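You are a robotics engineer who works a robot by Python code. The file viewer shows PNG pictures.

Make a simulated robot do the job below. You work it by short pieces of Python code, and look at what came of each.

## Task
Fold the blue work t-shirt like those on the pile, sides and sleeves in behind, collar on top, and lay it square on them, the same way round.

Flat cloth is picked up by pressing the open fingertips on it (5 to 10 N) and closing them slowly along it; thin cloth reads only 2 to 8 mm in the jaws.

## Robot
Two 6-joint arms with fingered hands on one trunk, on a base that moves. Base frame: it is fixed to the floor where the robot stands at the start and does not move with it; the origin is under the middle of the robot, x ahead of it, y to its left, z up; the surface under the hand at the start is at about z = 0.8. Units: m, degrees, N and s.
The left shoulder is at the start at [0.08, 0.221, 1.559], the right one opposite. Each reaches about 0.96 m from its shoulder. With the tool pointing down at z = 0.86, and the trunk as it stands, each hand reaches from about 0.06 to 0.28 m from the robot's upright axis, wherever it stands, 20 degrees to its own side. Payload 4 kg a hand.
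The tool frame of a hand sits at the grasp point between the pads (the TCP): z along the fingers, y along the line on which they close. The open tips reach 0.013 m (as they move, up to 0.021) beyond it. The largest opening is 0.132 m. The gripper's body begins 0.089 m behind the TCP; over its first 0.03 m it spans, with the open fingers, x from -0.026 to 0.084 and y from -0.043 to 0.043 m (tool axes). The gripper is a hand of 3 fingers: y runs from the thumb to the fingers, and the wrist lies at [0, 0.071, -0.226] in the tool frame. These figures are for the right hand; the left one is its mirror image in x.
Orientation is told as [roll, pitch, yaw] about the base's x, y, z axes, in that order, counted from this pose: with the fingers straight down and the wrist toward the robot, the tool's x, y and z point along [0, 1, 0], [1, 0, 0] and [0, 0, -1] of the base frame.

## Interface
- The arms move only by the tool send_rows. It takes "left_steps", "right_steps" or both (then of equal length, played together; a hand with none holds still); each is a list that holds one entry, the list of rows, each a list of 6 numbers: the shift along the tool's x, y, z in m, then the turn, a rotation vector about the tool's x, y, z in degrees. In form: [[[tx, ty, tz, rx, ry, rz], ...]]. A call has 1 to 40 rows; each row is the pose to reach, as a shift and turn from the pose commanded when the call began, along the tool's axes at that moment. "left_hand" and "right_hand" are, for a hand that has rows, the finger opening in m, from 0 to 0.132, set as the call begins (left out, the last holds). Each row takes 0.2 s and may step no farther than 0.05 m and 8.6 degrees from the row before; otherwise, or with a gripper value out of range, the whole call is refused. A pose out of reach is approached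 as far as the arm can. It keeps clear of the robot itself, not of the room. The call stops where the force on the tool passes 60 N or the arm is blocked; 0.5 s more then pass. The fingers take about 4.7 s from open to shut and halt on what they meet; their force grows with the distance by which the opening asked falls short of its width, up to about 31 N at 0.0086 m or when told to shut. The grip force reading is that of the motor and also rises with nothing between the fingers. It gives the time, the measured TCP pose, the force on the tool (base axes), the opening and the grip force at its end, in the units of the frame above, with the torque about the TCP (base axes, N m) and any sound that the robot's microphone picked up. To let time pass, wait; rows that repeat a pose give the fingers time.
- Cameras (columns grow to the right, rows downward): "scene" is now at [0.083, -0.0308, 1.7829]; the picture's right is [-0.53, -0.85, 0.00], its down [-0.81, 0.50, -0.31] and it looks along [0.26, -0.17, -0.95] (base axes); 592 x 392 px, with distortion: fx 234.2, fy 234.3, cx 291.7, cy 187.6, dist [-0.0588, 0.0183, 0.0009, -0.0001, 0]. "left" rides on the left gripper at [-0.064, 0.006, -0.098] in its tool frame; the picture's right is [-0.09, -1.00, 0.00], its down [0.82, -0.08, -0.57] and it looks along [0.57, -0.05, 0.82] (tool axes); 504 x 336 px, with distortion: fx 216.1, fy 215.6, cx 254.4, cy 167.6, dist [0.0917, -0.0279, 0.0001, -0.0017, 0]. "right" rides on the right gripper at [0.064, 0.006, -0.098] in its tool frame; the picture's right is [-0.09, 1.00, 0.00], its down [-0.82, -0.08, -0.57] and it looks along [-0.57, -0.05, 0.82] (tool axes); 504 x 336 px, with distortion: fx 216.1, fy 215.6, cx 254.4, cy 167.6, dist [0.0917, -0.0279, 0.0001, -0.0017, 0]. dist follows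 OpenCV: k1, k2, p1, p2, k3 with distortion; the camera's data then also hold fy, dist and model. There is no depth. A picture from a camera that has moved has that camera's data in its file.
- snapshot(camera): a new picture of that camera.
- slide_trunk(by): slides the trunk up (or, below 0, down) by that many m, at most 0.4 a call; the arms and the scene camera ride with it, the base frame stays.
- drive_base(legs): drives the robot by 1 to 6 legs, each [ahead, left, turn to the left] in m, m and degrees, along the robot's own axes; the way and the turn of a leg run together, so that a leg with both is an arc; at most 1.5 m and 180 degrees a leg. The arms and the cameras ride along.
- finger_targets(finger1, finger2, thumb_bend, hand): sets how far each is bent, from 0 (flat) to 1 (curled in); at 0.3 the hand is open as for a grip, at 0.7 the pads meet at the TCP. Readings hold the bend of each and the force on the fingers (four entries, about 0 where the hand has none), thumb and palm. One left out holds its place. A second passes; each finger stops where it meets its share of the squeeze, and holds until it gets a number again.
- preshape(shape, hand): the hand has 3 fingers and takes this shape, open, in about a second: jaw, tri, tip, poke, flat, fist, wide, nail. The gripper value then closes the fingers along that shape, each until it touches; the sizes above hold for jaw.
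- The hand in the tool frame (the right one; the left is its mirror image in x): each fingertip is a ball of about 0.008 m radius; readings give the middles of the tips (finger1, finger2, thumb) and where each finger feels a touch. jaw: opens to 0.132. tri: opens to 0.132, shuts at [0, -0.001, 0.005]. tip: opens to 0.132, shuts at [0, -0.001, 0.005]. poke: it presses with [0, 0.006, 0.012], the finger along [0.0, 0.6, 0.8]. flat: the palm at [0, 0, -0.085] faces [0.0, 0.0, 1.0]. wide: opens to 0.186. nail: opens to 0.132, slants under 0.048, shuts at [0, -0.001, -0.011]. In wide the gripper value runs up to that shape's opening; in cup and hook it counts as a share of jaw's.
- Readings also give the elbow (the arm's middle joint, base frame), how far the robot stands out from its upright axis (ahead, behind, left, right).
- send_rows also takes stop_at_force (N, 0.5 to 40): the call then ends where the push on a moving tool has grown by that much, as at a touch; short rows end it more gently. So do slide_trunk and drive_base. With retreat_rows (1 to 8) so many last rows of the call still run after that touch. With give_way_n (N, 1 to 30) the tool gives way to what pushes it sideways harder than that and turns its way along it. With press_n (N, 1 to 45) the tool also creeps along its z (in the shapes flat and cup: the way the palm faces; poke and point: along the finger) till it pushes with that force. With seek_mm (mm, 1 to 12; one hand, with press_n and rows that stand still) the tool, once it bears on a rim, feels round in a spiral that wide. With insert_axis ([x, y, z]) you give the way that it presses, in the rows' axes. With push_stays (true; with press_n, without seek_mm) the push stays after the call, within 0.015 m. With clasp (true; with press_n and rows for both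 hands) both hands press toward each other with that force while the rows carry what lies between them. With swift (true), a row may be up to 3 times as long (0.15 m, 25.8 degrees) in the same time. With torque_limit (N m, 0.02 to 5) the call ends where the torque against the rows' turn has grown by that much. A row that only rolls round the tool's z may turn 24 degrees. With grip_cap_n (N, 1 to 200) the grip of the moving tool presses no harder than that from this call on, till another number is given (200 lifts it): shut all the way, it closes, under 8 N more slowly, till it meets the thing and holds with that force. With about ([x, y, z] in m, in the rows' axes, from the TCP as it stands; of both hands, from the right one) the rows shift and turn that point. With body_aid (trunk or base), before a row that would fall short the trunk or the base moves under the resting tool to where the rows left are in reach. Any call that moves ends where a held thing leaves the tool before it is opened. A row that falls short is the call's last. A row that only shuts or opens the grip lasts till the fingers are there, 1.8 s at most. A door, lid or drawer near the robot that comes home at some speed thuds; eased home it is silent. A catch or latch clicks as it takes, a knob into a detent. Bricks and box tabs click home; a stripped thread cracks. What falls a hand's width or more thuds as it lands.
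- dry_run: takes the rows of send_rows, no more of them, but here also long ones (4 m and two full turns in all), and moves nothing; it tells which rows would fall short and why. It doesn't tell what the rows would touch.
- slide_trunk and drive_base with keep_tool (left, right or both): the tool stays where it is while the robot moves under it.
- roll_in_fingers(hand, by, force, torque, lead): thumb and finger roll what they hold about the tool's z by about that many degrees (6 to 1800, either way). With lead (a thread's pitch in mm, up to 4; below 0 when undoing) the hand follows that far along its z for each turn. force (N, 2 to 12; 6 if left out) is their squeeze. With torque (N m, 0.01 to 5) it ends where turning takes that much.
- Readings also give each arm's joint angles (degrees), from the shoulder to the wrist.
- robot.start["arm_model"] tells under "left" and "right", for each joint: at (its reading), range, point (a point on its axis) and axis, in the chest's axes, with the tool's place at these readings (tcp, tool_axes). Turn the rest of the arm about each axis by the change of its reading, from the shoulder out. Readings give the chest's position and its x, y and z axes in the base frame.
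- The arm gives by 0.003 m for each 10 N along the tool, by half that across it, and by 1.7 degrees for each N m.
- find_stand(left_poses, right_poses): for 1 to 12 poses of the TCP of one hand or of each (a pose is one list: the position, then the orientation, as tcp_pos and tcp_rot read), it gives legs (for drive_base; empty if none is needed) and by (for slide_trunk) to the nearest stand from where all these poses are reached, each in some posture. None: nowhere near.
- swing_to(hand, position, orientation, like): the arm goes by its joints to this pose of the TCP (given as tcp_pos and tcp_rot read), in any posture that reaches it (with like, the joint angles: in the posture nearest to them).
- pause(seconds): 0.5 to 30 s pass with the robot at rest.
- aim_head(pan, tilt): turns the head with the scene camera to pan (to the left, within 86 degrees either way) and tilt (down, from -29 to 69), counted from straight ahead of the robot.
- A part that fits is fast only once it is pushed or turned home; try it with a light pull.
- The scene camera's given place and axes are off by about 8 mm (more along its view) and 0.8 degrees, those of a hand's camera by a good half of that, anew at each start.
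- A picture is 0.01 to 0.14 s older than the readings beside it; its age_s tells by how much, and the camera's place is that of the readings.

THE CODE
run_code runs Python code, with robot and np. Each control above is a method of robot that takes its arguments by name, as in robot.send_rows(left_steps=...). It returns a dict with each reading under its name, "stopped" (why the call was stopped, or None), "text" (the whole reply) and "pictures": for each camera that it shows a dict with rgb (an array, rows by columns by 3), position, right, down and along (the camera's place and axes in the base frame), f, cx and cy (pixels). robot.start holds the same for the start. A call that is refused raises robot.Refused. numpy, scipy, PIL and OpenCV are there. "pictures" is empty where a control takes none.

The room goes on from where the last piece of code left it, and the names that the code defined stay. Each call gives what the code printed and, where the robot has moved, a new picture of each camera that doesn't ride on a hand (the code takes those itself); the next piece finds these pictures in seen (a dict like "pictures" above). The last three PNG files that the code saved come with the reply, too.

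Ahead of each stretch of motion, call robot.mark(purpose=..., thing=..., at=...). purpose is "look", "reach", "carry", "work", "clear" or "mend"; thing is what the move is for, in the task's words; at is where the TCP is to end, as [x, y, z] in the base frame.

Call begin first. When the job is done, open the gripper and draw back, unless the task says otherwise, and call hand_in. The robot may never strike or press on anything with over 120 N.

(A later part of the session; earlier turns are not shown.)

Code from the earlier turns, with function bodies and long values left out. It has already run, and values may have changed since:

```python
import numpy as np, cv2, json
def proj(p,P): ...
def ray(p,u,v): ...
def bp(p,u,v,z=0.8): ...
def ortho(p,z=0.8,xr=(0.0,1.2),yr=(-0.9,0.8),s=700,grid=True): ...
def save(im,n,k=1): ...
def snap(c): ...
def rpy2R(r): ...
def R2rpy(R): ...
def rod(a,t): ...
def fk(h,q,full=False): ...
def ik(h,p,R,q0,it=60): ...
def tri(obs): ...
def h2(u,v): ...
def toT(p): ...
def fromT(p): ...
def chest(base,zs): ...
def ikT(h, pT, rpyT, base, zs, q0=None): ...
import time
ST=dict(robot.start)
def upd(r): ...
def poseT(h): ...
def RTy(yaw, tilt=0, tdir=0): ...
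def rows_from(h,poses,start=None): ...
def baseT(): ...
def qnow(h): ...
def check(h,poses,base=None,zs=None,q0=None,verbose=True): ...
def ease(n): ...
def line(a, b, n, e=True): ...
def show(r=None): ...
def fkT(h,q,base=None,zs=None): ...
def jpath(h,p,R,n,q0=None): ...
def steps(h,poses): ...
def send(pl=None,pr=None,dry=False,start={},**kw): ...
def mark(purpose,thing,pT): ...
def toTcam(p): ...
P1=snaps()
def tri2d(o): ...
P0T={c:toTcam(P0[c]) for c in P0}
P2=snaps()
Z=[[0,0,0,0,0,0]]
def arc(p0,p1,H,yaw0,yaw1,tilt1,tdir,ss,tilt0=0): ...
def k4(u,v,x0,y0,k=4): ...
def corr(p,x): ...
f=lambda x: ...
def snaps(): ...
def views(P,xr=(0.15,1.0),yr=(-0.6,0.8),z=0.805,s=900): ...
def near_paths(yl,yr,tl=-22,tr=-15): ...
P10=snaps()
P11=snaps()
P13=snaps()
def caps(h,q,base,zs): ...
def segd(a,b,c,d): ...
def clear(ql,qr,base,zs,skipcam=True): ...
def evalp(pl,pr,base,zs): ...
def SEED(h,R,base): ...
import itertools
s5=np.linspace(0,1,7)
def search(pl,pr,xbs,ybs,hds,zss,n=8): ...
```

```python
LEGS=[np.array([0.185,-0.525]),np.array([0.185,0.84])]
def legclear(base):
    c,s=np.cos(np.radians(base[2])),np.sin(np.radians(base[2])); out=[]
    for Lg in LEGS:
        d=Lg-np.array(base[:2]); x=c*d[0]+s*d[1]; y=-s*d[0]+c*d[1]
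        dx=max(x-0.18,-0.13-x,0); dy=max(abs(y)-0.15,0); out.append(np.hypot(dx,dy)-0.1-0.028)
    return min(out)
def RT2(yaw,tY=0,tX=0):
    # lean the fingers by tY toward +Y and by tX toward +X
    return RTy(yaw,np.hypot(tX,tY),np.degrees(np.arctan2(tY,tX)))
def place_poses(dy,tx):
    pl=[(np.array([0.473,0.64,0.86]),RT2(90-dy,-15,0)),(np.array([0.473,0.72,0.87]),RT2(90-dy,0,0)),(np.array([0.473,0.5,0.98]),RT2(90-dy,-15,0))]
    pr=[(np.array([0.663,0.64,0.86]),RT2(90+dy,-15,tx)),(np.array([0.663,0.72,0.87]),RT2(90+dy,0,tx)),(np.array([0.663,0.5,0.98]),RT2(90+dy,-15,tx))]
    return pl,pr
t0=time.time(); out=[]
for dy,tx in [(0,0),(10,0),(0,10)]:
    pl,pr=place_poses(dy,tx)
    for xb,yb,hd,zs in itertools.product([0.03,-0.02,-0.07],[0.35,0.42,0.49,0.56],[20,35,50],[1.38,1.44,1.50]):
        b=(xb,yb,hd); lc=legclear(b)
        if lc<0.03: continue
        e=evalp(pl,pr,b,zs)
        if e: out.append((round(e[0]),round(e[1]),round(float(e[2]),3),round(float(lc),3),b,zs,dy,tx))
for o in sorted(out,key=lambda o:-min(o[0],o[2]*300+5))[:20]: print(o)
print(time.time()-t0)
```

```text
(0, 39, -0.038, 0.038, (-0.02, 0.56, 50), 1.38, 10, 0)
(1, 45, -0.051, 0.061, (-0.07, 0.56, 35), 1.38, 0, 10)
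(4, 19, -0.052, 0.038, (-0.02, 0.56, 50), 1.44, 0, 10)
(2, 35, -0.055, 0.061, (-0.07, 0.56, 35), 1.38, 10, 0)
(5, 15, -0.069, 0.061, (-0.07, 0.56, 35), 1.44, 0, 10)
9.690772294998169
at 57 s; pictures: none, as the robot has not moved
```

```python
def srch(segs,xbs,ybs,hds,zss,n=6):
    out=[]
    for xb,yb,hd,zs in itertools.product(xbs,ybs,hds,zss):
        b=(xb,yb,hd); lc=legclear(b)
        if lc<0.04: continue
        e=evalp(*segs,b,zs)
        if e: out.append((round(e[0]),round(e[1]),round(float(e[2]),3),round(float(lc),3),b,zs))
    for o in sorted(out,key=lambda o:-min(o[0],o[1]/2,o[2]*300+3))[:n]: print(o)
A=np.array
print('pick right far +90/+90')
srch(([(A([0.445,-0.11,0.822]),RT2(90)),(A([0.445,-0.13,0.92]),RT2(90))],[(A([0.645,-0.11,0.822]),RT2(90)),(A([0.645,-0.13,0.92]),RT2(90))]),[0.03,-0.02],[-0.3,-0.24,-0.18,-0.12],[20,35,50],[1.42,1.48])
for nm,xl,xr,yr_,hds in [('right far -90',0.458,0.648,-90,[0,15,30]),('right far +90',0.458,0.648,90,[15,30,45]),('left far',0.648,0.458,-90,[-30,-15,0])]:
    print(nm,'start')
    srch(([(A([xl,0.233,0.818]),RT2(90)),(A([xl,0.08,1.02]),RT2(90,5))],[(A([xr,0.233,0.818]),RT2(yr_)),(A([xr,0.08,1.02]),RT2(yr_,5))]),[0.03,-0.02],[-0.05,0.05,0.15,0.25],hds,[1.42,1.48],4)
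    print(nm,'end')
    srch(([(A([xl-.01,-0.19,1.02]),RT2(90,10)),(A([xl-.01,-0.33,0.84]),RT2(90,15)),(A([xl-.01,-0.41,0.84]),RT2(90))],[(A([xr-.01,-0.19,1.02]),RT2(yr_,10)),(A([xr-.01,-0.33,0.84]),RT2(yr_,15)),(A([xr-.01,-0.41,0.84]),RT2(yr_))]),[0.03,-0.02,-0.07],[-0.35,-0.28,-0.21,-0.14],hds,[1.42,1.48],4)
save(np.hstack([ortho(P1['scene'],z=0,xr=(-0.8,2.2),yr=(0,3),s=200),ortho(P2['right'],z=0,xr=(-0.8,2.2),yr=(0,3),s=200),ortho(P0T['left'],z=0,xr=(-0.8,2.2),yr=(0,3),s=200)]),'a.png')
```

```text
pick right far +90/+90
(2, 30, 0.013, 0.099, (0.03, -0.18, 20), 1.48)
(4, 41, -0.004, 0.122, (-0.02, -0.18, 35), 1.48)
(3, 47, -0.01, 0.156, (0.03, -0.12, 20), 1.48)
(0, 29, -0.006, 0.116, (-0.02, -0.18, 20), 1.42)
(5, 42, -0.026, 0.171, (-0.02, -0.12, 35), 1.48)
(2, 60, -0.028, 0.143, (0.03, -0.12, 35), 1.48)
right far -90 start
(16, 34, 0.037, 0.322, (-0.02, 0.05, 30), 1.48)
(14, 54, 0.04, 0.298, (0.03, 0.05, 30), 1.48)
(10, 55, 0.037, 0.322, (-0.02, 0.05, 30), 1.42)
(10, 41, 0.022, 0.397, (0.03, 0.15, 0), 1.42)
right far -90 end
(13, 32, 0.017, 0.079, (-0.02, -0.21, 15), 1.48)
(8, 31, 0.017, 0.092, (-0.07, -0.21, 15), 1.42)
(11, 51, 0.011, 0.066, (0.03, -0.21, 15), 1.48)
(8, 12, 0.018, 0.062, (-0.07, -0.28, 30), 1.42)
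right far +90 start
(3, 38, -0.022, 0.253, (0.03, 0.25, 45), 1.48)
(0, 58, -0.036, 0.249, (0.03, 0.25, 30), 1.48)
(3, 39, -0.039, 0.262, (-0.02, 0.25, 30), 1.48)
(0, 41, -0.053, 0.271, (0.03, 0.25, 15), 1.48)
right far +90 end
left far start
(17, 43, 0.039, 0.297, (0.03, 0.05, 0), 1.48)
(14, 48, 0.046, 0.333, (0.03, 0.15, -30), 1.48)
(14, 45, 0.065, 0.361, (-0.02, 0.15, -15), 1.48)
(13, 62, 0.065, 0.356, (0.03, 0.15, -15), 1.48)
left far end
(11, 44, 0.046, 0.053, (0.03, -0.14, -30), 1.48)
(9, 32, 0.049, 0.067, (0.03, -0.14, -15), 1.42)
(6, 45, 0.033, 0.079, (-0.02, -0.14, -30), 1.42)
(4, 42, 0.008, 0.07, (-0.07, -0.21, -30), 1.42)
at 57 s; pictures: a.png
```

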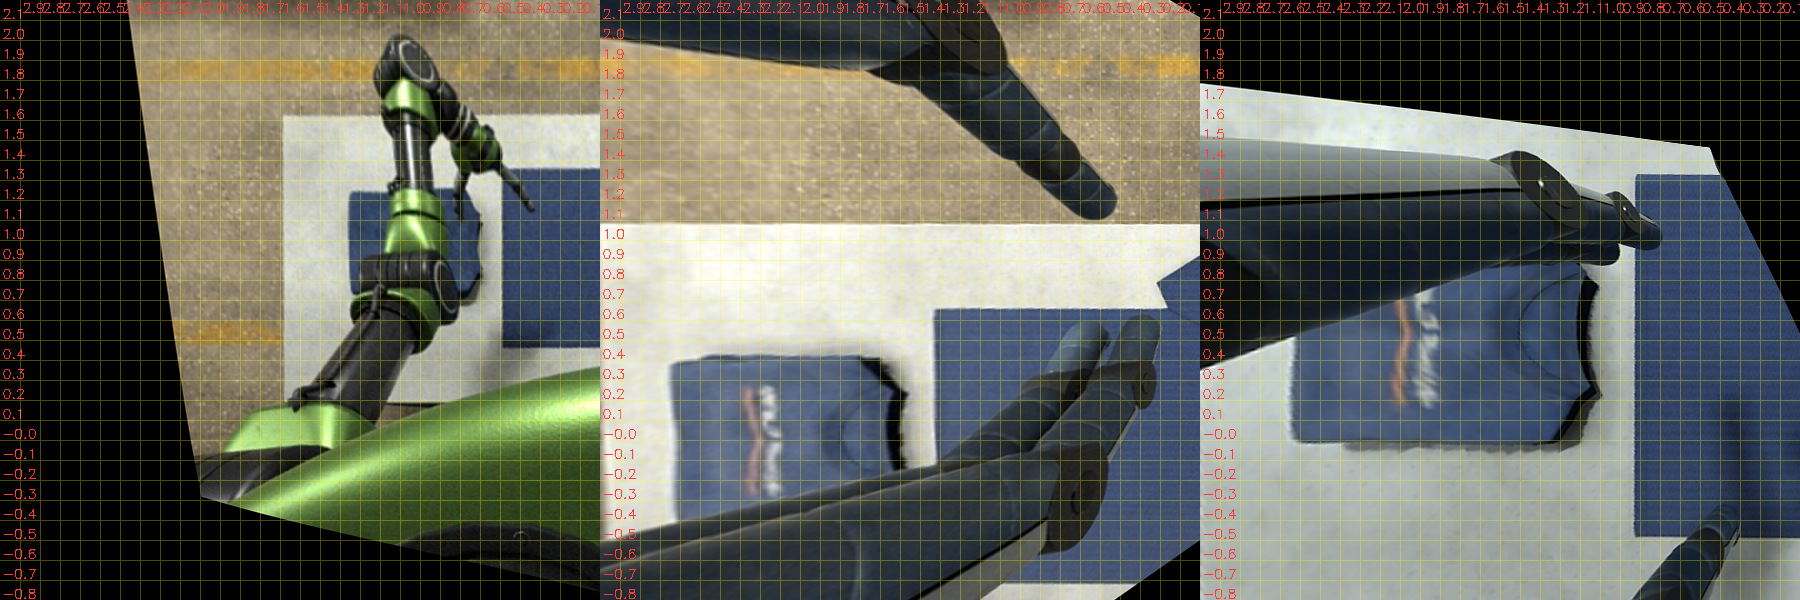

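```python
LEGS=[np.array([0.185,-0.525]),np.array([0.185,0.84]),np.array([0.90,0.84])]
print('II pick')
for dl,dr in [(0,0),(10,10),(-10,10),(10,20)]:
  print(dl,dr)
  srch(([(A([0.445,-0.11,0.822]),RT2(90+dl)),(A([0.445,-0.13,0.9]),RT2(90+dl,10))],[(A([0.645,-0.11,0.822]),RT2(90+dr)),(A([0.645,-0.13,0.9]),RT2(90+dr,10))]),[0.07,0.03,-0.02],[-0.26,-0.22,-0.18],[20,30,40],[1.48,1.53],3)
print('I pick')
srch(([(A([0.445,-0.11,0.822]),RT2(90)),(A([0.445,-0.2,1.0]),RT2(90))],[(A([0.645,-0.11,0.822]),RT2(-82)),(A([0.645,-0.2,1.0]),RT2(-82))]),[0.03,-0.02],[-0.26,-0.22,-0.18],[15,25],[1.48,1.53],4)
print('I place')
for yr_ in [-262,-250]:
  srch(([(A([0.668,0.32,1.15]),RT2(-90,-40)),(A([0.668,0.5,0.98]),RT2(-90,-35)),(A([0.668,0.65,0.865]),RT2(-90,-25)),(A([0.668,0.73,0.865]),RT2(-90,0))],[(A([0.468,0.32,1.15]),RT2(yr_,-10)),(A([0.468,0.5,0.98]),RT2(yr_,-15)),(A([0.468,0.65,0.865]),RT2(yr_,-20)),(A([0.468,0.73,0.865]),RT2(yr_,0))]),[0.6,0.66,0.72,0.78],[1.05,1.12,1.19],[-75,-90,-105],[1.45,1.52,1.58],5)
print('II place')
srch(([(A([0.668,0.32,1.15]),RT2(-90,-40)),(A([0.668,0.5,0.98]),RT2(-90,-35)),(A([0.668,0.65,0.865]),RT2(-90,-25)),(A([0.668,0.73,0.865]),RT2(-90,0))],[(A([0.468,0.32,1.15]),RT2(-90,-40)),(A([0.468,0.5,0.98]),RT2(-90,-35)),(A([0.468,0.65,0.865]),RT2(-90,-25)),(A([0.468,0.73,0.865]),RT2(-90,0))]),[0.55],[0.98,1.05,1.12],[-90],[1.45,1.52,1.58],5)
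```

```text
II pick
0 0
(10, 34, 0.028, 0.044, (0.07, -0.22, 30), 1.53)
(12, 19, 0.02, 0.086, (0.07, -0.18, 20), 1.53)
(10, 46, 0.016, 0.078, (0.07, -0.18, 30), 1.53)
10 10
(15, 39, 0.03, 0.044, (0.07, -0.22, 30), 1.53)
(17, 30, 0.022, 0.086, (0.07, -0.18, 20), 1.53)
(9, 41, 0.028, 0.048, (0.07, -0.22, 20), 1.48)
-10 10
(9, 41, 0.021, 0.048, (0.07, -0.22, 20), 1.48)
(15, 39, 0.016, 0.044, (0.07, -0.22, 30), 1.53)
(7, 57, 0.016, 0.044, (0.07, -0.22, 30), 1.48)
10 20
(20, 44, 0.027, 0.044, (0.07, -0.22, 30), 1.53)
(14, 46, 0.024, 0.048, (0.07, -0.22, 20), 1.48)
(18, 28, 0.021, 0.062, (0.03, -0.22, 20), 1.48)
I pick
(18, 41, 0.049, 0.064, (0.03, -0.22, 25), 1.53)
(15, 43, 0.05, 0.057, (0.03, -0.22, 15), 1.48)
(17, 29, 0.055, 0.049, (-0.02, -0.26, 25), 1.48)
(14, 40, 0.039, 0.085, (-0.02, -0.22, 25), 1.48)
I place
(1, 26, 0.08, 0.085, (0.6, 1.12, -105), 1.58)
(0, 50, 0.08, 0.052, (0.6, 1.12, -90), 1.58)
II place
(0, 75, 0.08, 0.074, (0.55, 1.05, -90), 1.58)
(0, 51, 0.08, 0.096, (0.55, 1.12, -90), 1.58)
at 57 s; pictures: none, as the robot has not moved
```

```python
def showq(segs,b,zs):
    print(b,zs,'leg %.3f'%legclear(b)); Q=[]
    for h,ps in zip(('left','right'),segs):
        q,e=ikT(h,ps[0][0],ps[0][1],b,zs,SEED(h,ps[0][1],b)); qs,es=check(h,ps,b,zs,q,False); Q.append(qs)
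        print(' ',h,np.round(es,3),[list(map(int,np.round(q))) for q in qs])
    print('  clear',np.round([clear(a,c,b,zs) for a,c in zip(*Q)],3))
for b,zs in [((0.62,1.12,-95),1.55),((0.66,1.15,-100),1.52),((0.57,1.05,-90),1.55)]:
  for yr_ in [-250]:
    showq(([(A([0.668,0.30,1.17]),RT2(-90,-60)),(A([0.668,0.5,0.98]),RT2(-90,-40)),(A([0.668,0.65,0.865]),RT2(-90,-25)),(A([0.668,0.73,0.865]),RT2(-90,0))],[(A([0.468,0.30,1.17]),RT2(yr_,-25)),(A([0.468,0.5,0.98]),RT2(yr_,-20)),(A([0.468,0.65,0.865]),RT2(yr_,-15)),(A([0.468,0.73,0.865]),RT2(yr_,0))]),b,zs)
print('II')
showq(([(A([0.668,0.30,1.17]),RT2(-85,-60)),(A([0.668,0.5,0.98]),RT2(-85,-40)),(A([0.668,0.65,0.865]),RT2(-85,-25)),(A([0.668,0.73,0.865]),RT2(-85,0))],[(A([0.468,0.30,1.17]),RT2(-85,-60)),(A([0.468,0.5,0.98]),RT2(-85,-40)),(A([0.468,0.65,0.865]),RT2(-85,-25)),(A([0.468,0.73,0.865]),RT2(-85,0))]),(0.55,1.08,-90),1.56)
print('half fold')
for b in [(0.0,0.07,20)]:
    showq(([(A([0.458,0.233,0.818]),RT2(90)),(A([0.455,0.07,1.03]),RT2(90,5))],[(A([0.648,0.233,0.818]),RT2(-90)),(A([0.645,0.07,1.03]),RT2(-90,5))]),b,1.49)
for b in [(0.0,-0.22,20)]:
    showq(([(A([0.455,-0.22,1.03]),RT2(90,5)),(A([0.448,-0.33,0.84]),RT2(90,15)),(A([0.448,-0.41,0.84]),RT2(90)),(A([0.445,-0.11,0.822]),RT2(90))],[(A([0.645,-0.22,1.03]),RT2(-90,5)),(A([0.638,-0.33,0.84]),RT2(-90,15)),(A([0.638,-0.41,0.84]),RT2(-90)),(A([0.645,-0.11,0.822]),RT2(-85))]),b,1.49)
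```

```text
(0.62, 1.12, -95) 1.55 leg 0.042
  left [0.    0.    0.    0.016] [[-11, 36, 73, -6, -90, 15], [-16, 12, 85, 0, -97, 21], [-21, 1, 83, 7, -97, 26], [-19, 4, 77, 17, -115, 27]]
  right [0. 0. 0. 0.] [[-10, 40, 67, 12, -43, 158], [-12, 6, 88, 12, -36, 159], [-15, -11, 89, 11, -24, 161], [-16, -16, 97, 9, -42, 167]]
  clear [0.094 0.084 0.081 0.078]
(0.66, 1.15, -100) 1.52 leg 0.035
  left [0.    0.    0.    0.036] [[-9, 40, 70, -6, -91, 18], [-14, 16, 85, 0, -101, 24], [-19, 4, 84, 7, -101, 30], [-17, 7, 79, 20, -115, 33]]
  right [0. 0. 0. 0.] [[-11, 50, 52, 18, -40, 151], [-12, 14, 83, 17, -40, 152], [-13, -5, 88, 21, -31, 148], [-13, -10, 97, 14, -49, 157]]
  clear [0.094 0.084 0.081 0.075]
(0.57, 1.05, -90) 1.55 leg 0.054
  left [0.    0.    0.    0.028] [[-13, 26, 89, -5, -96, 12], [-18, 3, 97, 0, -100, 18], [-23, -9, 93, 6, -98, 23], [-21, -6, 88, 16, -115, 25]]
  right [0.    0.011 0.125 0.1  ] [[-11, 26, 90, 4, -52, 167], [-16, -6, 101, -2, -37, 172], [-26, -21, 98, -20, -25, 172], [-29, -25, 105, -9, -40, 172]]
  clear [0.094 0.085 0.081 0.077]
II
(0.55, 1.08, -90) 1.56 leg 0.081
  left [0.    0.    0.    0.018] [[-10, 29, 82, 0, -91, 13], [-13, 6, 91, 3, -97, 17], [-17, -6, 88, 7, -96, 21], [-16, -2, 83, 15, -115, 23]]
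  right [0.    0.    0.    0.019] [[-15, 31, 79, -8, -92, 10], [-20, 8, 89, -3, -98, 15], [-25, -3, 85, 3, -97, 20], [-23, 0, 80, 13, -115, 20]]
  clear [0.08  0.08  0.08  0.075]
half fold
(0.0, 0.07, 20) 1.49 leg 0.344
  left [0. 0.] [[-20, 14, 67, 40, -83, 84], [-42, 20, 95, 33, -99, 122]]
  right [0.002 0.344] [[-9, 46, 12, 49, -48, 88], [7, 32, 79, 44, -96, -172]]
  clear [0.069 0.022]
(0.0, -0.22, 20) 1.49 leg 0.072
  left [0. 0. 0. 0.] [[-42, 20, 95, 33, -99, 122], [-57, 33, 42, 23, -62, 118], [-58, 39, 30, 41, -50, 106], [-27, 12, 70, 40, -80, 90]]
  right [0. 0. 0. 0.] [[10, 21, 91, 45, -98, 113], [27, 20, 57, 54, -88, 76], [29, 19, 63, 39, -90, 78], [-4, 33, 37, 43, -63, 91]]
  clear [0.037 0.014 0.012 0.08 ]
at 57 s; pictures: none, as the robot has not moved
```

```python
def leg_to(goal,base=None):
    b=base or baseT(); th=np.radians(goal[2]-b[2]); d=np.array(goal[:2])-np.array(b[:2]); a=np.radians(b[2])+th/2
    k=np.sinc(th/2/np.pi); c,s=np.cos(a),np.sin(a)
    return [float((c*d[0]+s*d[1])/k),float((-s*d[0]+c*d[1])/k),float(goal[2]-b[2])]
B1=(0.01,0.08,18)
showq(([(A([0.458,0.224,0.818]),RT2(90)),(A([0.455,0.07,1.03]),RT2(95,3))],[(A([0.648,0.224,0.818]),RT2(-90)),(A([0.645,0.07,1.03]),RT2(-90,5))]),B1,1.47)
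mark('reach','hem of the blue work t-shirt',[0.648,0.224,0.82])
r=robot.slide_trunk(by=0.196); upd(r)
r=robot.drive_base(legs=[leg_to(B1)]); show(r); print(baseT(),ST['chest position'])
pl=jpath('left',[0.458,0.224,0.865],RTy(90),16,[-20,14,67,40,-83,84])
pr=jpath('right',[0.648,0.224,0.865],RTy(-90),16,[-9,46,30,49,-48,88])
print(steps('left',pl),steps('right',pr)); print(np.round([p for p,R in pl][::3],3),np.round([p for p,R in pr][::3],3))
ql,_=check('left',pl);qr,_=check('right',pr);print(np.round([clear(a,c,baseT(),1.47) for a,c in zip(ql,qr)],3))
send(pl,pr,dry=True)
P14=snaps(); views(P14,xr=(0.2,0.9))
```

```text
(0.01, 0.08, 18) 1.47 leg 0.351
  left [0. 0.] [[-20, 10, 75, 40, -85, 89], [-41, 18, 101, 32, -98, 129]]
  right [0. 0.] [[-10, 34, 38, 42, -59, 100], [8, 22, 94, 45, -101, 115]]
  clear [0.071 0.038]
stopped: None t 62.4
left [0.6288 0.5265 1.0708] [ -2.6   7.1 177.7] F [-0.5 -0.6 -0.4] w 0.0421 gf 0.1 ff [0.0, 0.1, 0.0, 0.1, 0.1, 0.0] q [  4.  31.  86.  16. -72. 156.]
right [0.8683 0.1103 1.0757] [   2.6    7.4 -143.8] F [ 0.5  0.6 -0.1] w 0.0436 gf 0.0 ff [0.0, 0.1, 0.0, 0.0, 0.0, 0.0] q [  3.  48.  55.  16. -58. 155.]
(np.float64(0.006562749525077379), np.float64(0.0832236764308757), 17.8) [0.0395, 0.0729, 1.47]
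left goal q [-21.  10.  84.  40. -91.  95.] err 0.0002
right goal q [-10.  31.  52.  38. -67. 107.] err 0.0001
(np.float64(0.031524695367796514), np.float64(6.993870510280221)) (np.float64(0.025452159015535582), np.float64(4.309909664141177))
[[0.625 0.514 1.061]
 [0.607 0.46  1.02 ]
 [0.577 0.391 0.97 ]
 [0.536 0.321 0.923]
 [0.492 0.262 0.887]
 [0.458 0.224 0.865]] [[0.861 0.115 1.067]
 [0.828 0.138 1.027]
 [0.783 0.165 0.978]
 [0.731 0.191 0.93 ]
 [0.682 0.212 0.89 ]
 [0.648 0.224 0.865]]
left maxerr 0.0000 min [-21.  10.  84.  17. -91.  95.] max [  3.  31.  84.  40. -72. 154.] end [-21.  10.  84.  40. -91.  95.] maxstep 4.8
right maxerr 0.0002 min [-10.  31.  52.  17. -67. 107.] max [  3.  49.  52.  38. -57. 152.] end [-10.  31.  52.  38. -67. 107.] maxstep 3.7
[0.325 0.318 0.309 0.301 0.276 0.246 0.216 0.19  0.166 0.147 0.125 0.103
 0.087 0.077 0.072 0.071]
every row is in reach
left fingertips at the last pose, as now bent (base frame): [[0.527, 0.081, 0.86], [0.505, 0.089, 0.86], [0.496, 0.029, 0.861]]
right fingertips at the last pose, as now bent (base frame): [[0.687, -0.038, 0.86], [0.664, -0.03, 0.86], [0.696, 0.023, 0.861]]
at 62 s; pictures: scene, a.png, b.png
```

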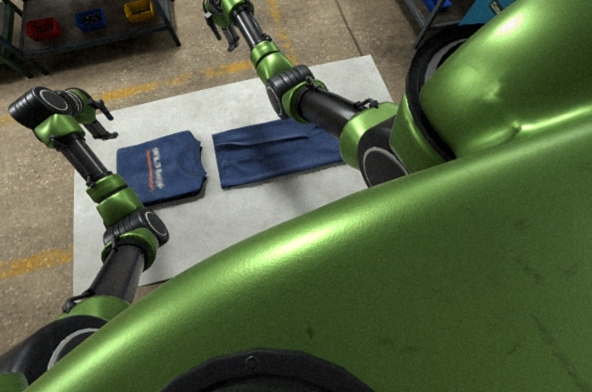

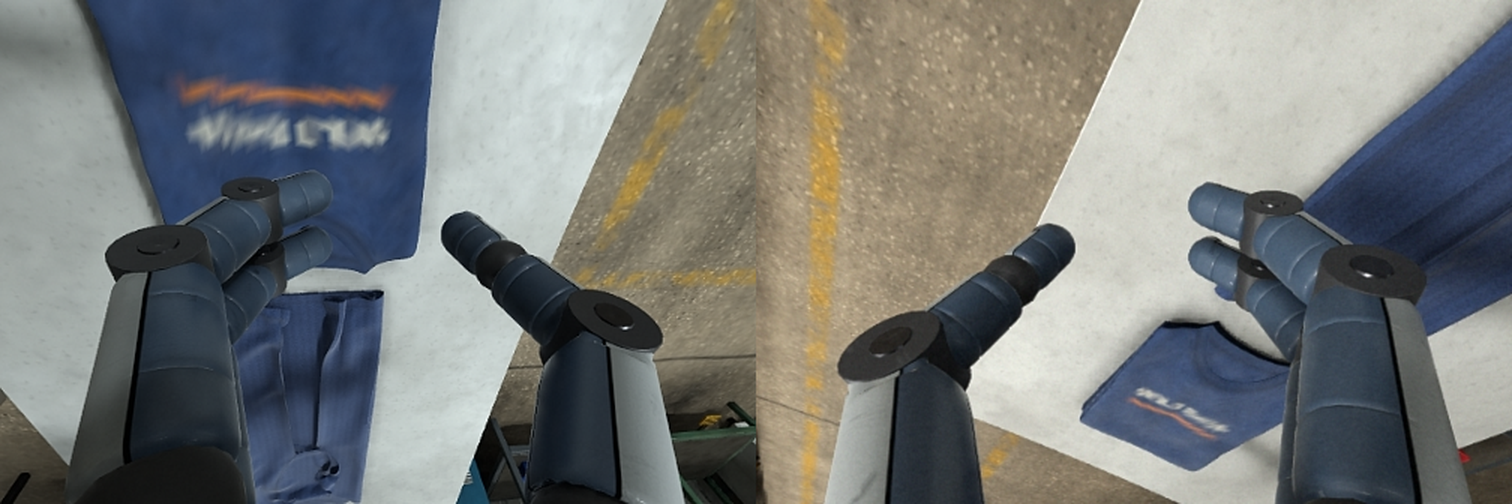

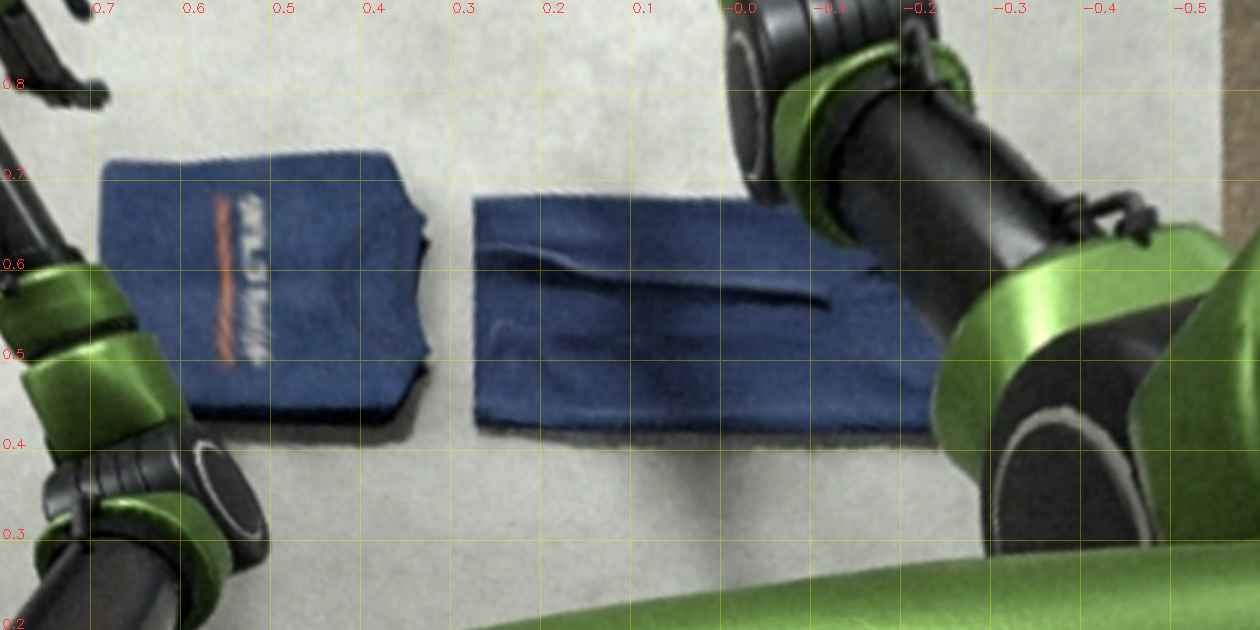

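```python
r=send(pl,pr,left_hand=0.05,right_hand=0.05)
P15=snaps(); views(P15,xr=(0.2,0.9))
save(np.hstack([ortho(P15['left'],z=0.806,xr=(0.35,0.75),yr=(0.05,0.35),s=2000),ortho(P15['right'],z=0.806,xr=(0.35,0.75),yr=(0.05,0.35),s=2000)]),'c.png')
```

```text
stopped: None t 66.1
left [0.4575 0.2244 0.8653] [ 0.  -0.2 89.9] F [ 0.4  0.4 -0.5] w 0.0496 gf 0.1 ff [0.1, 0.1, 0.0, 0.0, 0.0, 0.1] q [-21.   9.  85.  40. -91.  95.]
right [0.6474 0.2241 0.8647] [ -0.1  -0.1 -90.3] F [0.4 0.5 0.3] w 0.0505 gf 0.0 ff [0.1, 0.1, 0.0, 0.1, 0.0, 0.0] q [-10.  30.  55.  38. -68. 108.]
at 66 s; pictures: scene, a.png, b.png, c.png
```

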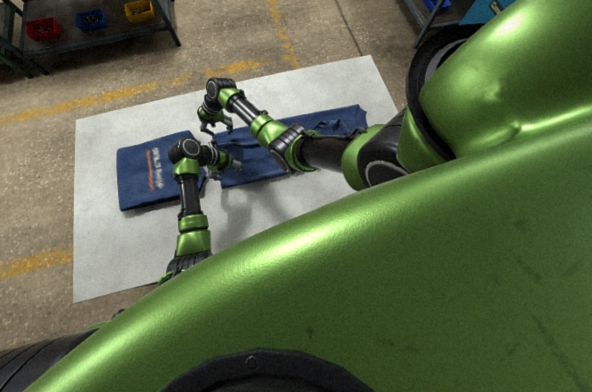

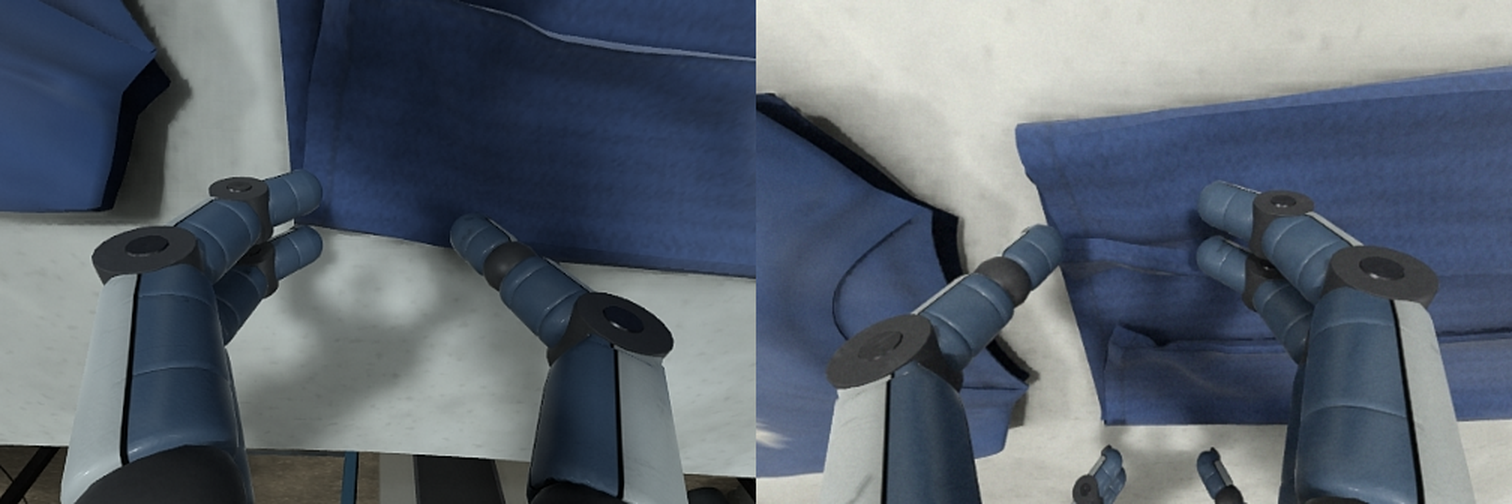

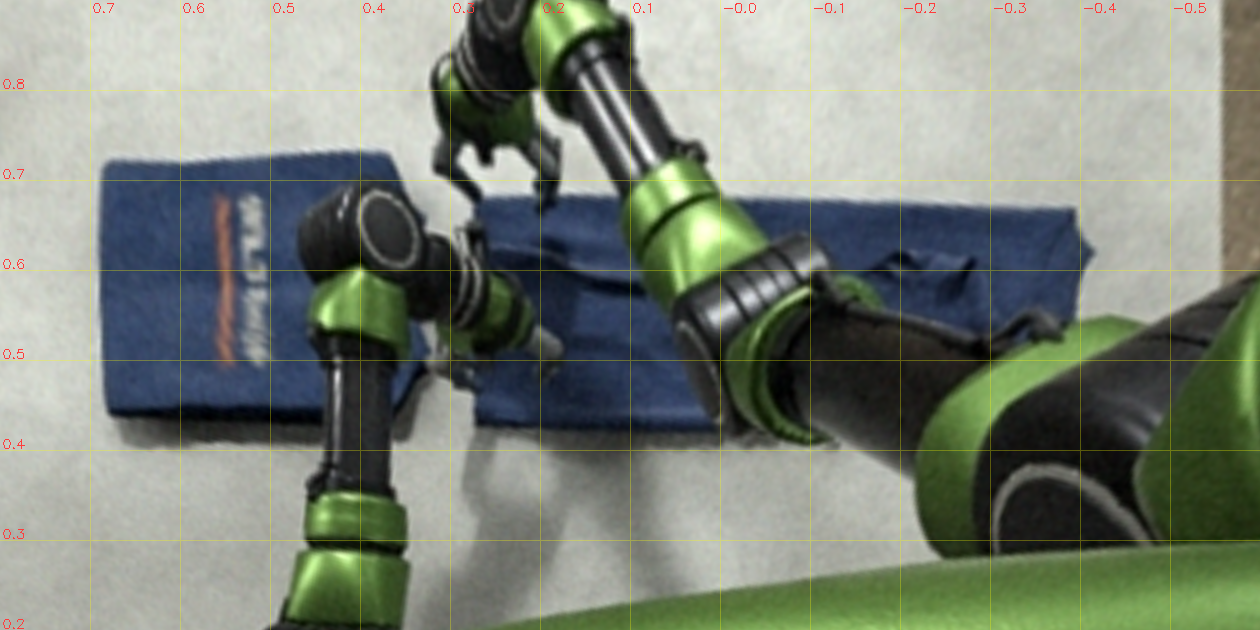

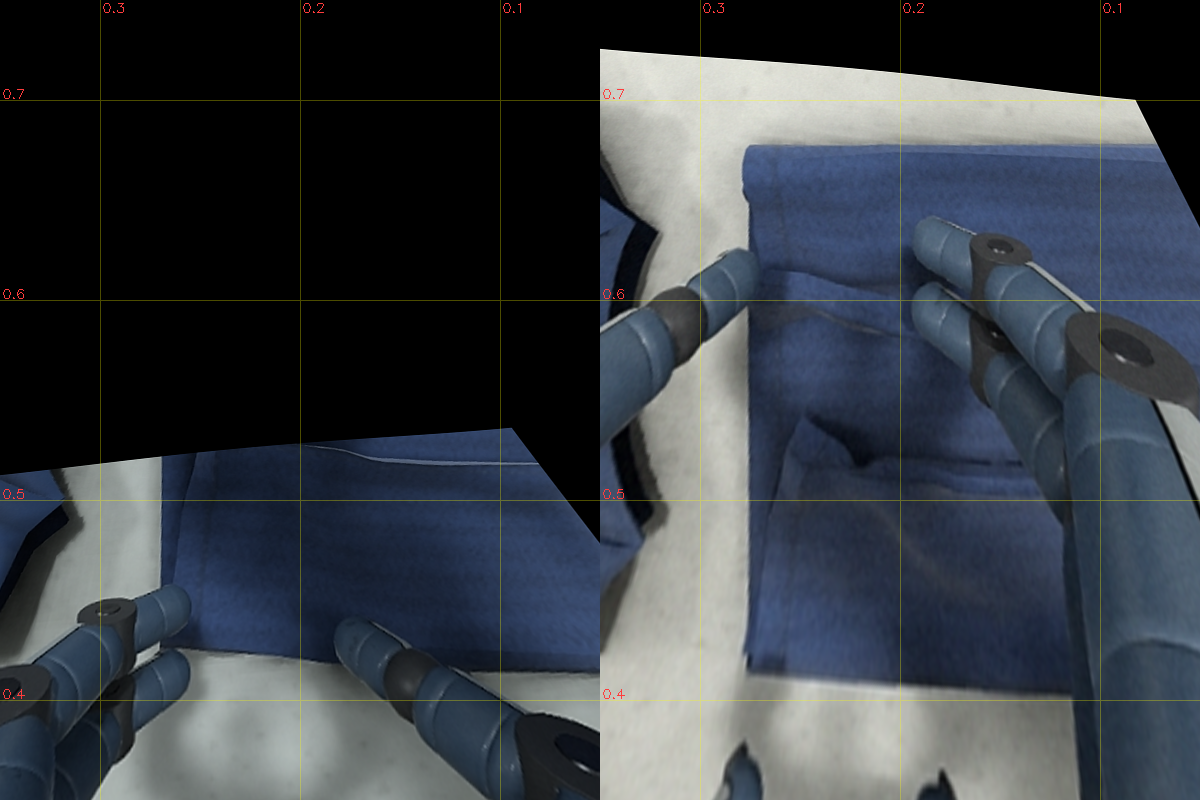

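```python
pl=line((poseT('left')[0],90),([0.455,0.221,0.822],90),5); pr=line((poseT('right')[0],-90),([0.647,0.225,0.822],-90),5)
r=send(pl,pr)
r=robot.send_rows(left_steps=[Z*5],right_steps=[Z*5],press_n=7); show(r)
mark('work','pinch the hem of the blue work t-shirt',[0.647,0.2,0.818])
sh=[min(0.003*(i+1),0.025) for i in range(12)]
r=robot.send_rows(left_steps=[[[0,-s,0,0,0,0] for s in sh]],right_steps=[[[0,s,0,0,0,0] for s in sh]],left_hand=0,right_hand=0,press_n=7); show(r)
print(ST['left_fingertips'],ST['right_fingertips'])
P16=snaps(); views(P16,xr=(0.2,0.9))
```

```text
stopped: None t 67.7
left [0.4555 0.2207 0.8222] [ 0.1 -0.1 89.9] F [ 0.4 -0.1  0.5] w 0.0497 gf 0.2 ff [0.0, 0.0, 0.0, 0.0, 0.0, 0.1] q [-21.   9.  78.  40. -85.  90.]
right [0.6479 0.225  0.8222] [ -0.2  -0.1 -89.8] F [0.1 1.  0.7] w 0.0505 gf 0.1 ff [0.1, 0.0, 0.0, 0.1, 0.1, 0.1] q [-10.  34.  41.  41. -61. 101.]
stopped: None t 68.9
left [0.4555 0.2209 0.8179] [ 0.1  0.1 89.9] F [-0.5  0.4  8.1] w 0.0496 gf 0.0 ff [0.1, 0.0, 0.1, 0.0, 0.0, 0.1] q [-21.  10.  76.  40. -85.  90.]
right [0.648  0.2254 0.8177] [ -0.1  -0.1 -89.8] F [-0.9 -0.2  7.2] w 0.0506 gf 0.1 ff [0.1, 0.1, 0.0, 0.0, 0.0, 0.1] q [-10.  34.  38.  42. -59. 100.]
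stopped: None t 71.9
left [0.4558 0.1956 0.8178] [ 0.1  0.3 89.9] F [0.7 0.6 5.2] w 0.0056 gf 31.4 ff [0.1, 0.0, 0.1, 0.0, 0.0, 0.1] q [-24.  10.  76.  40. -83.  92.]
right [0.6486 0.1999 0.8182] [  0.    0.1 -89.8] F [-0.6  0.1  6.4] w 0.0021 gf 30.9 ff [0.0, 0.1, 0.0, 0.0, 0.0, 0.0] q [ -7.  31.  44.  41. -63. 100.]
[[-0.0117, 0.0102, 0.0054], [0.0125, 0.0095, 0.0049], [-0.0003, -0.0108, 0.0035]] [[0.0115, 0.005, 0.0044], [-0.012, 0.0036, 0.0054], [-0.0002, -0.0135, 0.004]]
at 72 s; pictures: scene, a.png, b.png
```

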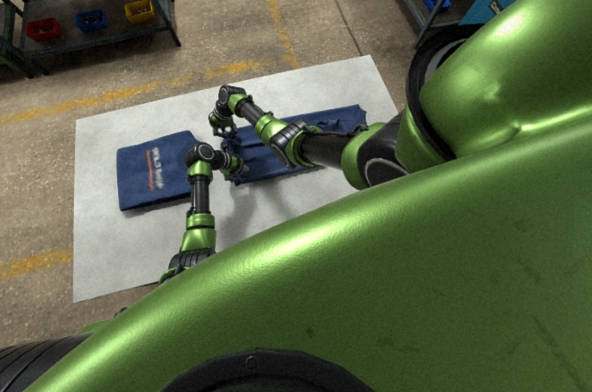

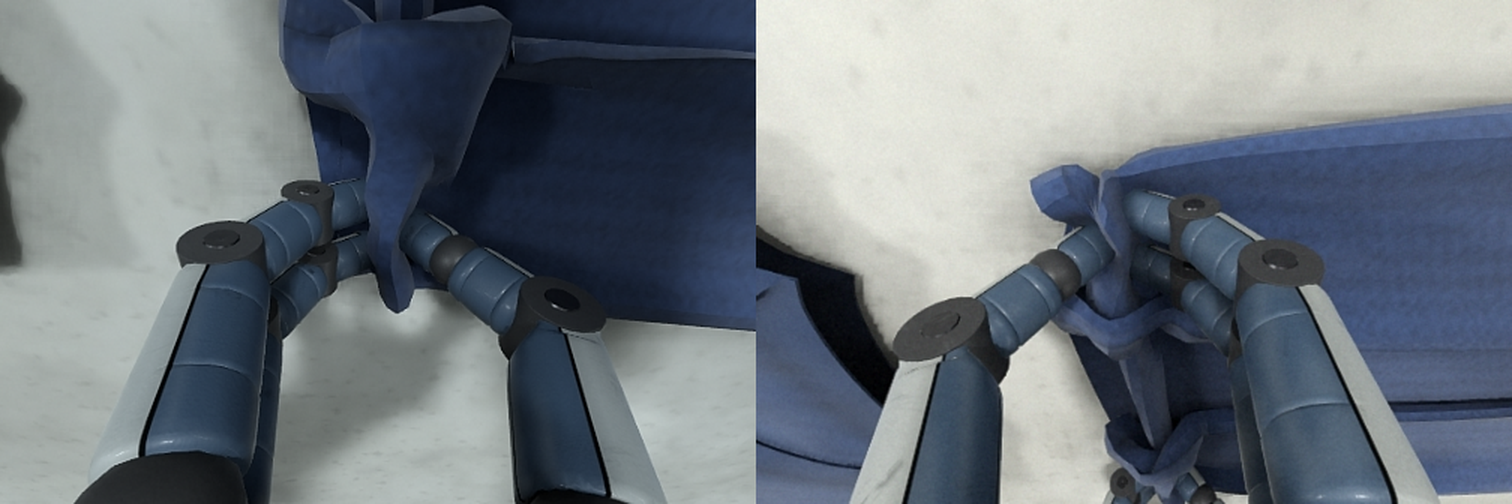

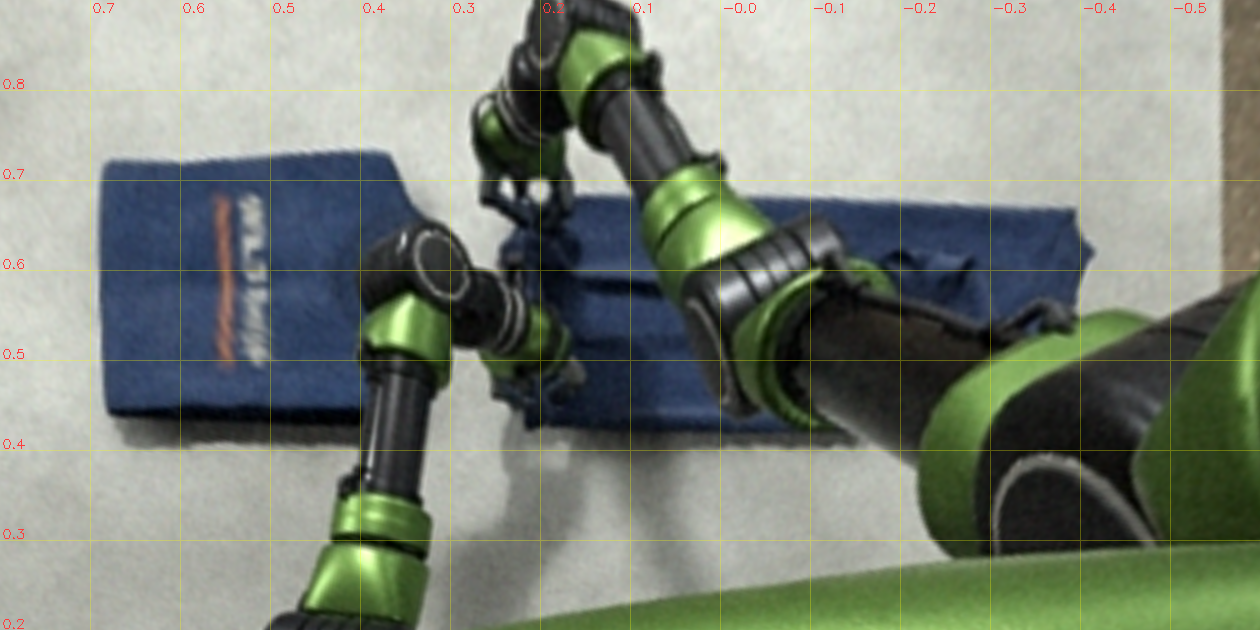

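```python
B2=(0.0,-0.207,17.8)
showq(([(A([0.449,-0.205,1.0]),RT2(95,3)),(A([0.443,-0.32,0.845]),RT2(97,8,5)),(A([0.443,-0.40,0.845]),RT2(100,0,8)),(A([0.445,-0.11,0.822]),RT2(90))],[(A([0.642,-0.205,1.0]),RT2(-90,8)),(A([0.636,-0.325,0.845]),RT2(-90,15)),(A([0.636,-0.41,0.845]),RT2(-90,0)),(A([0.645,-0.11,0.822]),RT2(-85))]),B2,1.47)
def bez(p0,p1,p2,n,e=True):
    t=(ease(n) if e else np.arange(1,n+1)/n)[:,None]; return (1-t)**2*A(p0)+2*t*(1-t)*A(p1)+t*t*A(p2),t[:,0]
l0=poseT('left')[0].copy(); r0=poseT('right')[0].copy()
ps,t=bez(l0,l0+[0,-0.02,0.11],[l0[0],0.085,1.0],13); pl=[(p,RT2(90+5*s,3*s)) for p,s in zip(ps,t)]
ps,t=bez(r0,r0+[0,-0.02,0.11],[r0[0],0.087,1.0],13); pr=[(p,RT2(-90,8*s)) for p,s in zip(ps,t)]
check('left',pl);check('right',pr)
mark('work','fold the hem of the blue work t-shirt up to its shoulders',[0.636,-0.32,0.845])
r=send(pl,pr)
P17=snaps(); views(P17,xr=(0.2,0.9))
```

```text
(0.0, -0.207, 17.8) 1.47 leg 0.081
  left [0. 0. 0. 0.] [[-40, 16, 98, 33, -95, 125], [-55, 21, 65, 22, -61, 126], [-60, 25, 57, 26, -47, 128], [-26, 10, 76, 40, -82, 94]]
  right [0. 0. 0. 0.] [[8, 21, 88, 47, -96, 111], [25, 20, 62, 54, -91, 79], [28, 19, 67, 39, -94, 80], [-5, 32, 43, 42, -67, 94]]
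  clear [0.052 0.042 0.009 0.08 ]
left maxerr 0.0001 min [-40.  10.  77.  33. -95.  94.] max [-25.  16.  98.  40. -83. 125.] end [-40.  16.  98.  33. -95. 125.] maxstep 3.2
right maxerr 0.0002 min [ -7.  21.  46.  40. -96. 100.] max [  8.  31.  88.  47. -64. 111.] end [  8.  21.  88.  47. -96. 111.] maxstep 5.0
stopped: None t 75.6
left [0.4558 0.084  0.9977] [-0.2 -3.1 95.2] F [-0.5  0.7 -1.5] w 0.0054 gf 31.3 ff [0.0, 0.1, 0.1, 0.0, 0.0, 0.1] q [-40.  16.  99.  32. -95. 126.]
right [0.6477 0.0868 0.9966] [  0.2   7.9 -89.7] F [-0.4  0.7 -0.2] w 0.0018 gf 31.3 ff [0.0, 0.1, 0.0, 0.0, 0.1, 0.0] q [  8.  20.  90.  47. -96. 111.]
at 76 s; pictures: scene, a.png, b.png
```

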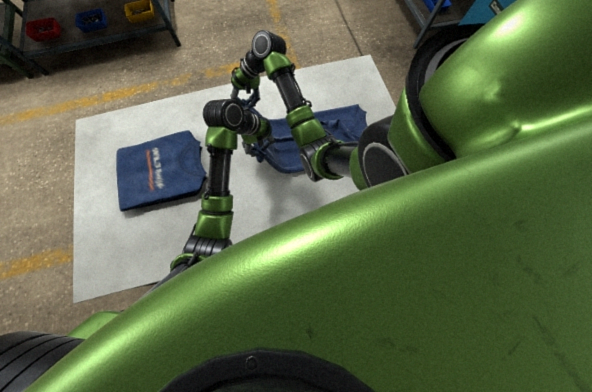

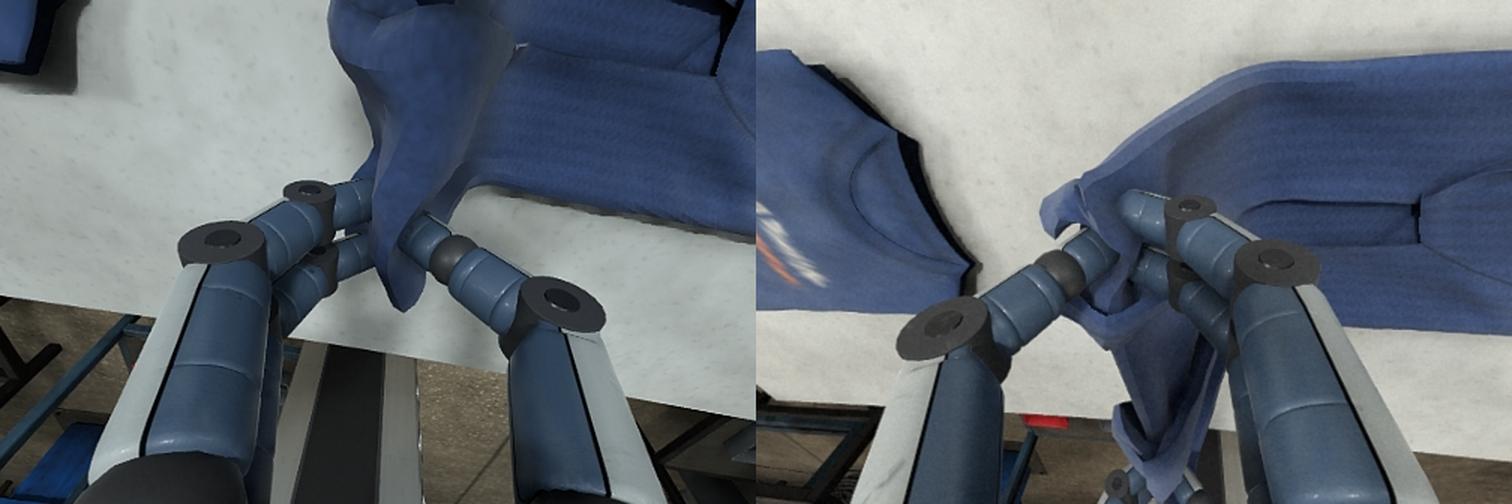

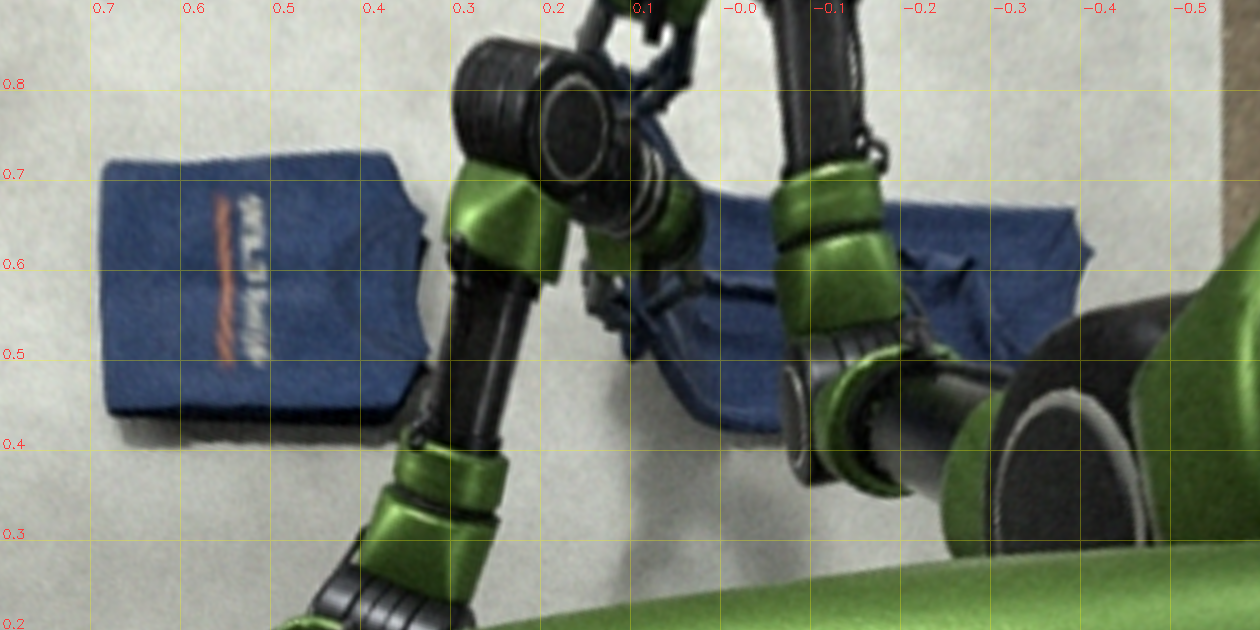

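```python
r=robot.drive_base(legs=[leg_to(B2)]); show(r); print(baseT())
P18=snaps()
l0=poseT('left')[0].copy(); r0=poseT('right')[0].copy()
ps,t=bez(l0,[0.444,-0.29,0.94],[0.442,-0.312,0.848],13); pl=[(p,RT2(95+2*s,3+5*s,5*s)) for p,s in zip(ps,t)]
ps,t=bez(r0,[0.636,-0.29,0.94],[0.634,-0.312,0.848],13); pr=[(p,RT2(-90,8+7*s)) for p,s in zip(ps,t)]
check('left',pl);check('right',pr); send(pl,pr,dry=True)
views(P18,xr=(0.2,0.9))
```

```text
stopped: None t 78.2
left [ 0.4521 -0.2126  0.9976] [-0.2 -3.2 95.2] F [ 0.2  0.4 -1. ] w 0.0054 gf 30.5 ff [0.0, 0.0, 0.0, 0.0, 0.0, 0.0] q [-40.  16.  99.  32. -95. 126.]
right [ 0.6435 -0.2094  0.9967] [  0.2   8.  -89.7] F [-0.1  0.8 -0.4] w 0.0018 gf 31.1 ff [0.0, 0.1, 0.0, 0.0, 0.1, 0.0] q [  7.  20.  90.  47. -96. 111.]
(np.float64(0.006730150128970672), np.float64(-0.21117858574969553), 18.200000000000003)
left maxerr 0.0002 min [-55.  16.  69.  22. -93. 126.] max [-41.  19.  97.  32. -63. 127.] end [-55.  19.  69.  22. -63. 126.] maxstep 3.0
right maxerr 0.0002 min [  9.  16.  66.  48. -96.  82.] max [ 23.  20.  89.  55. -90. 110.] end [ 23.  17.  66.  55. -90.  82.] maxstep 2.9
every row is in reach
left fingertips at the last pose, as now bent (base frame): [[0.326, -0.435, 0.846], [0.302, -0.43, 0.843], [0.31, -0.451, 0.844]]
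right fingertips at the last pose, as now bent (base frame): [[0.503, -0.512, 0.843], [0.481, -0.504, 0.843], [0.497, -0.494, 0.849]]
at 78 s; pictures: scene, a.png, b.png
```

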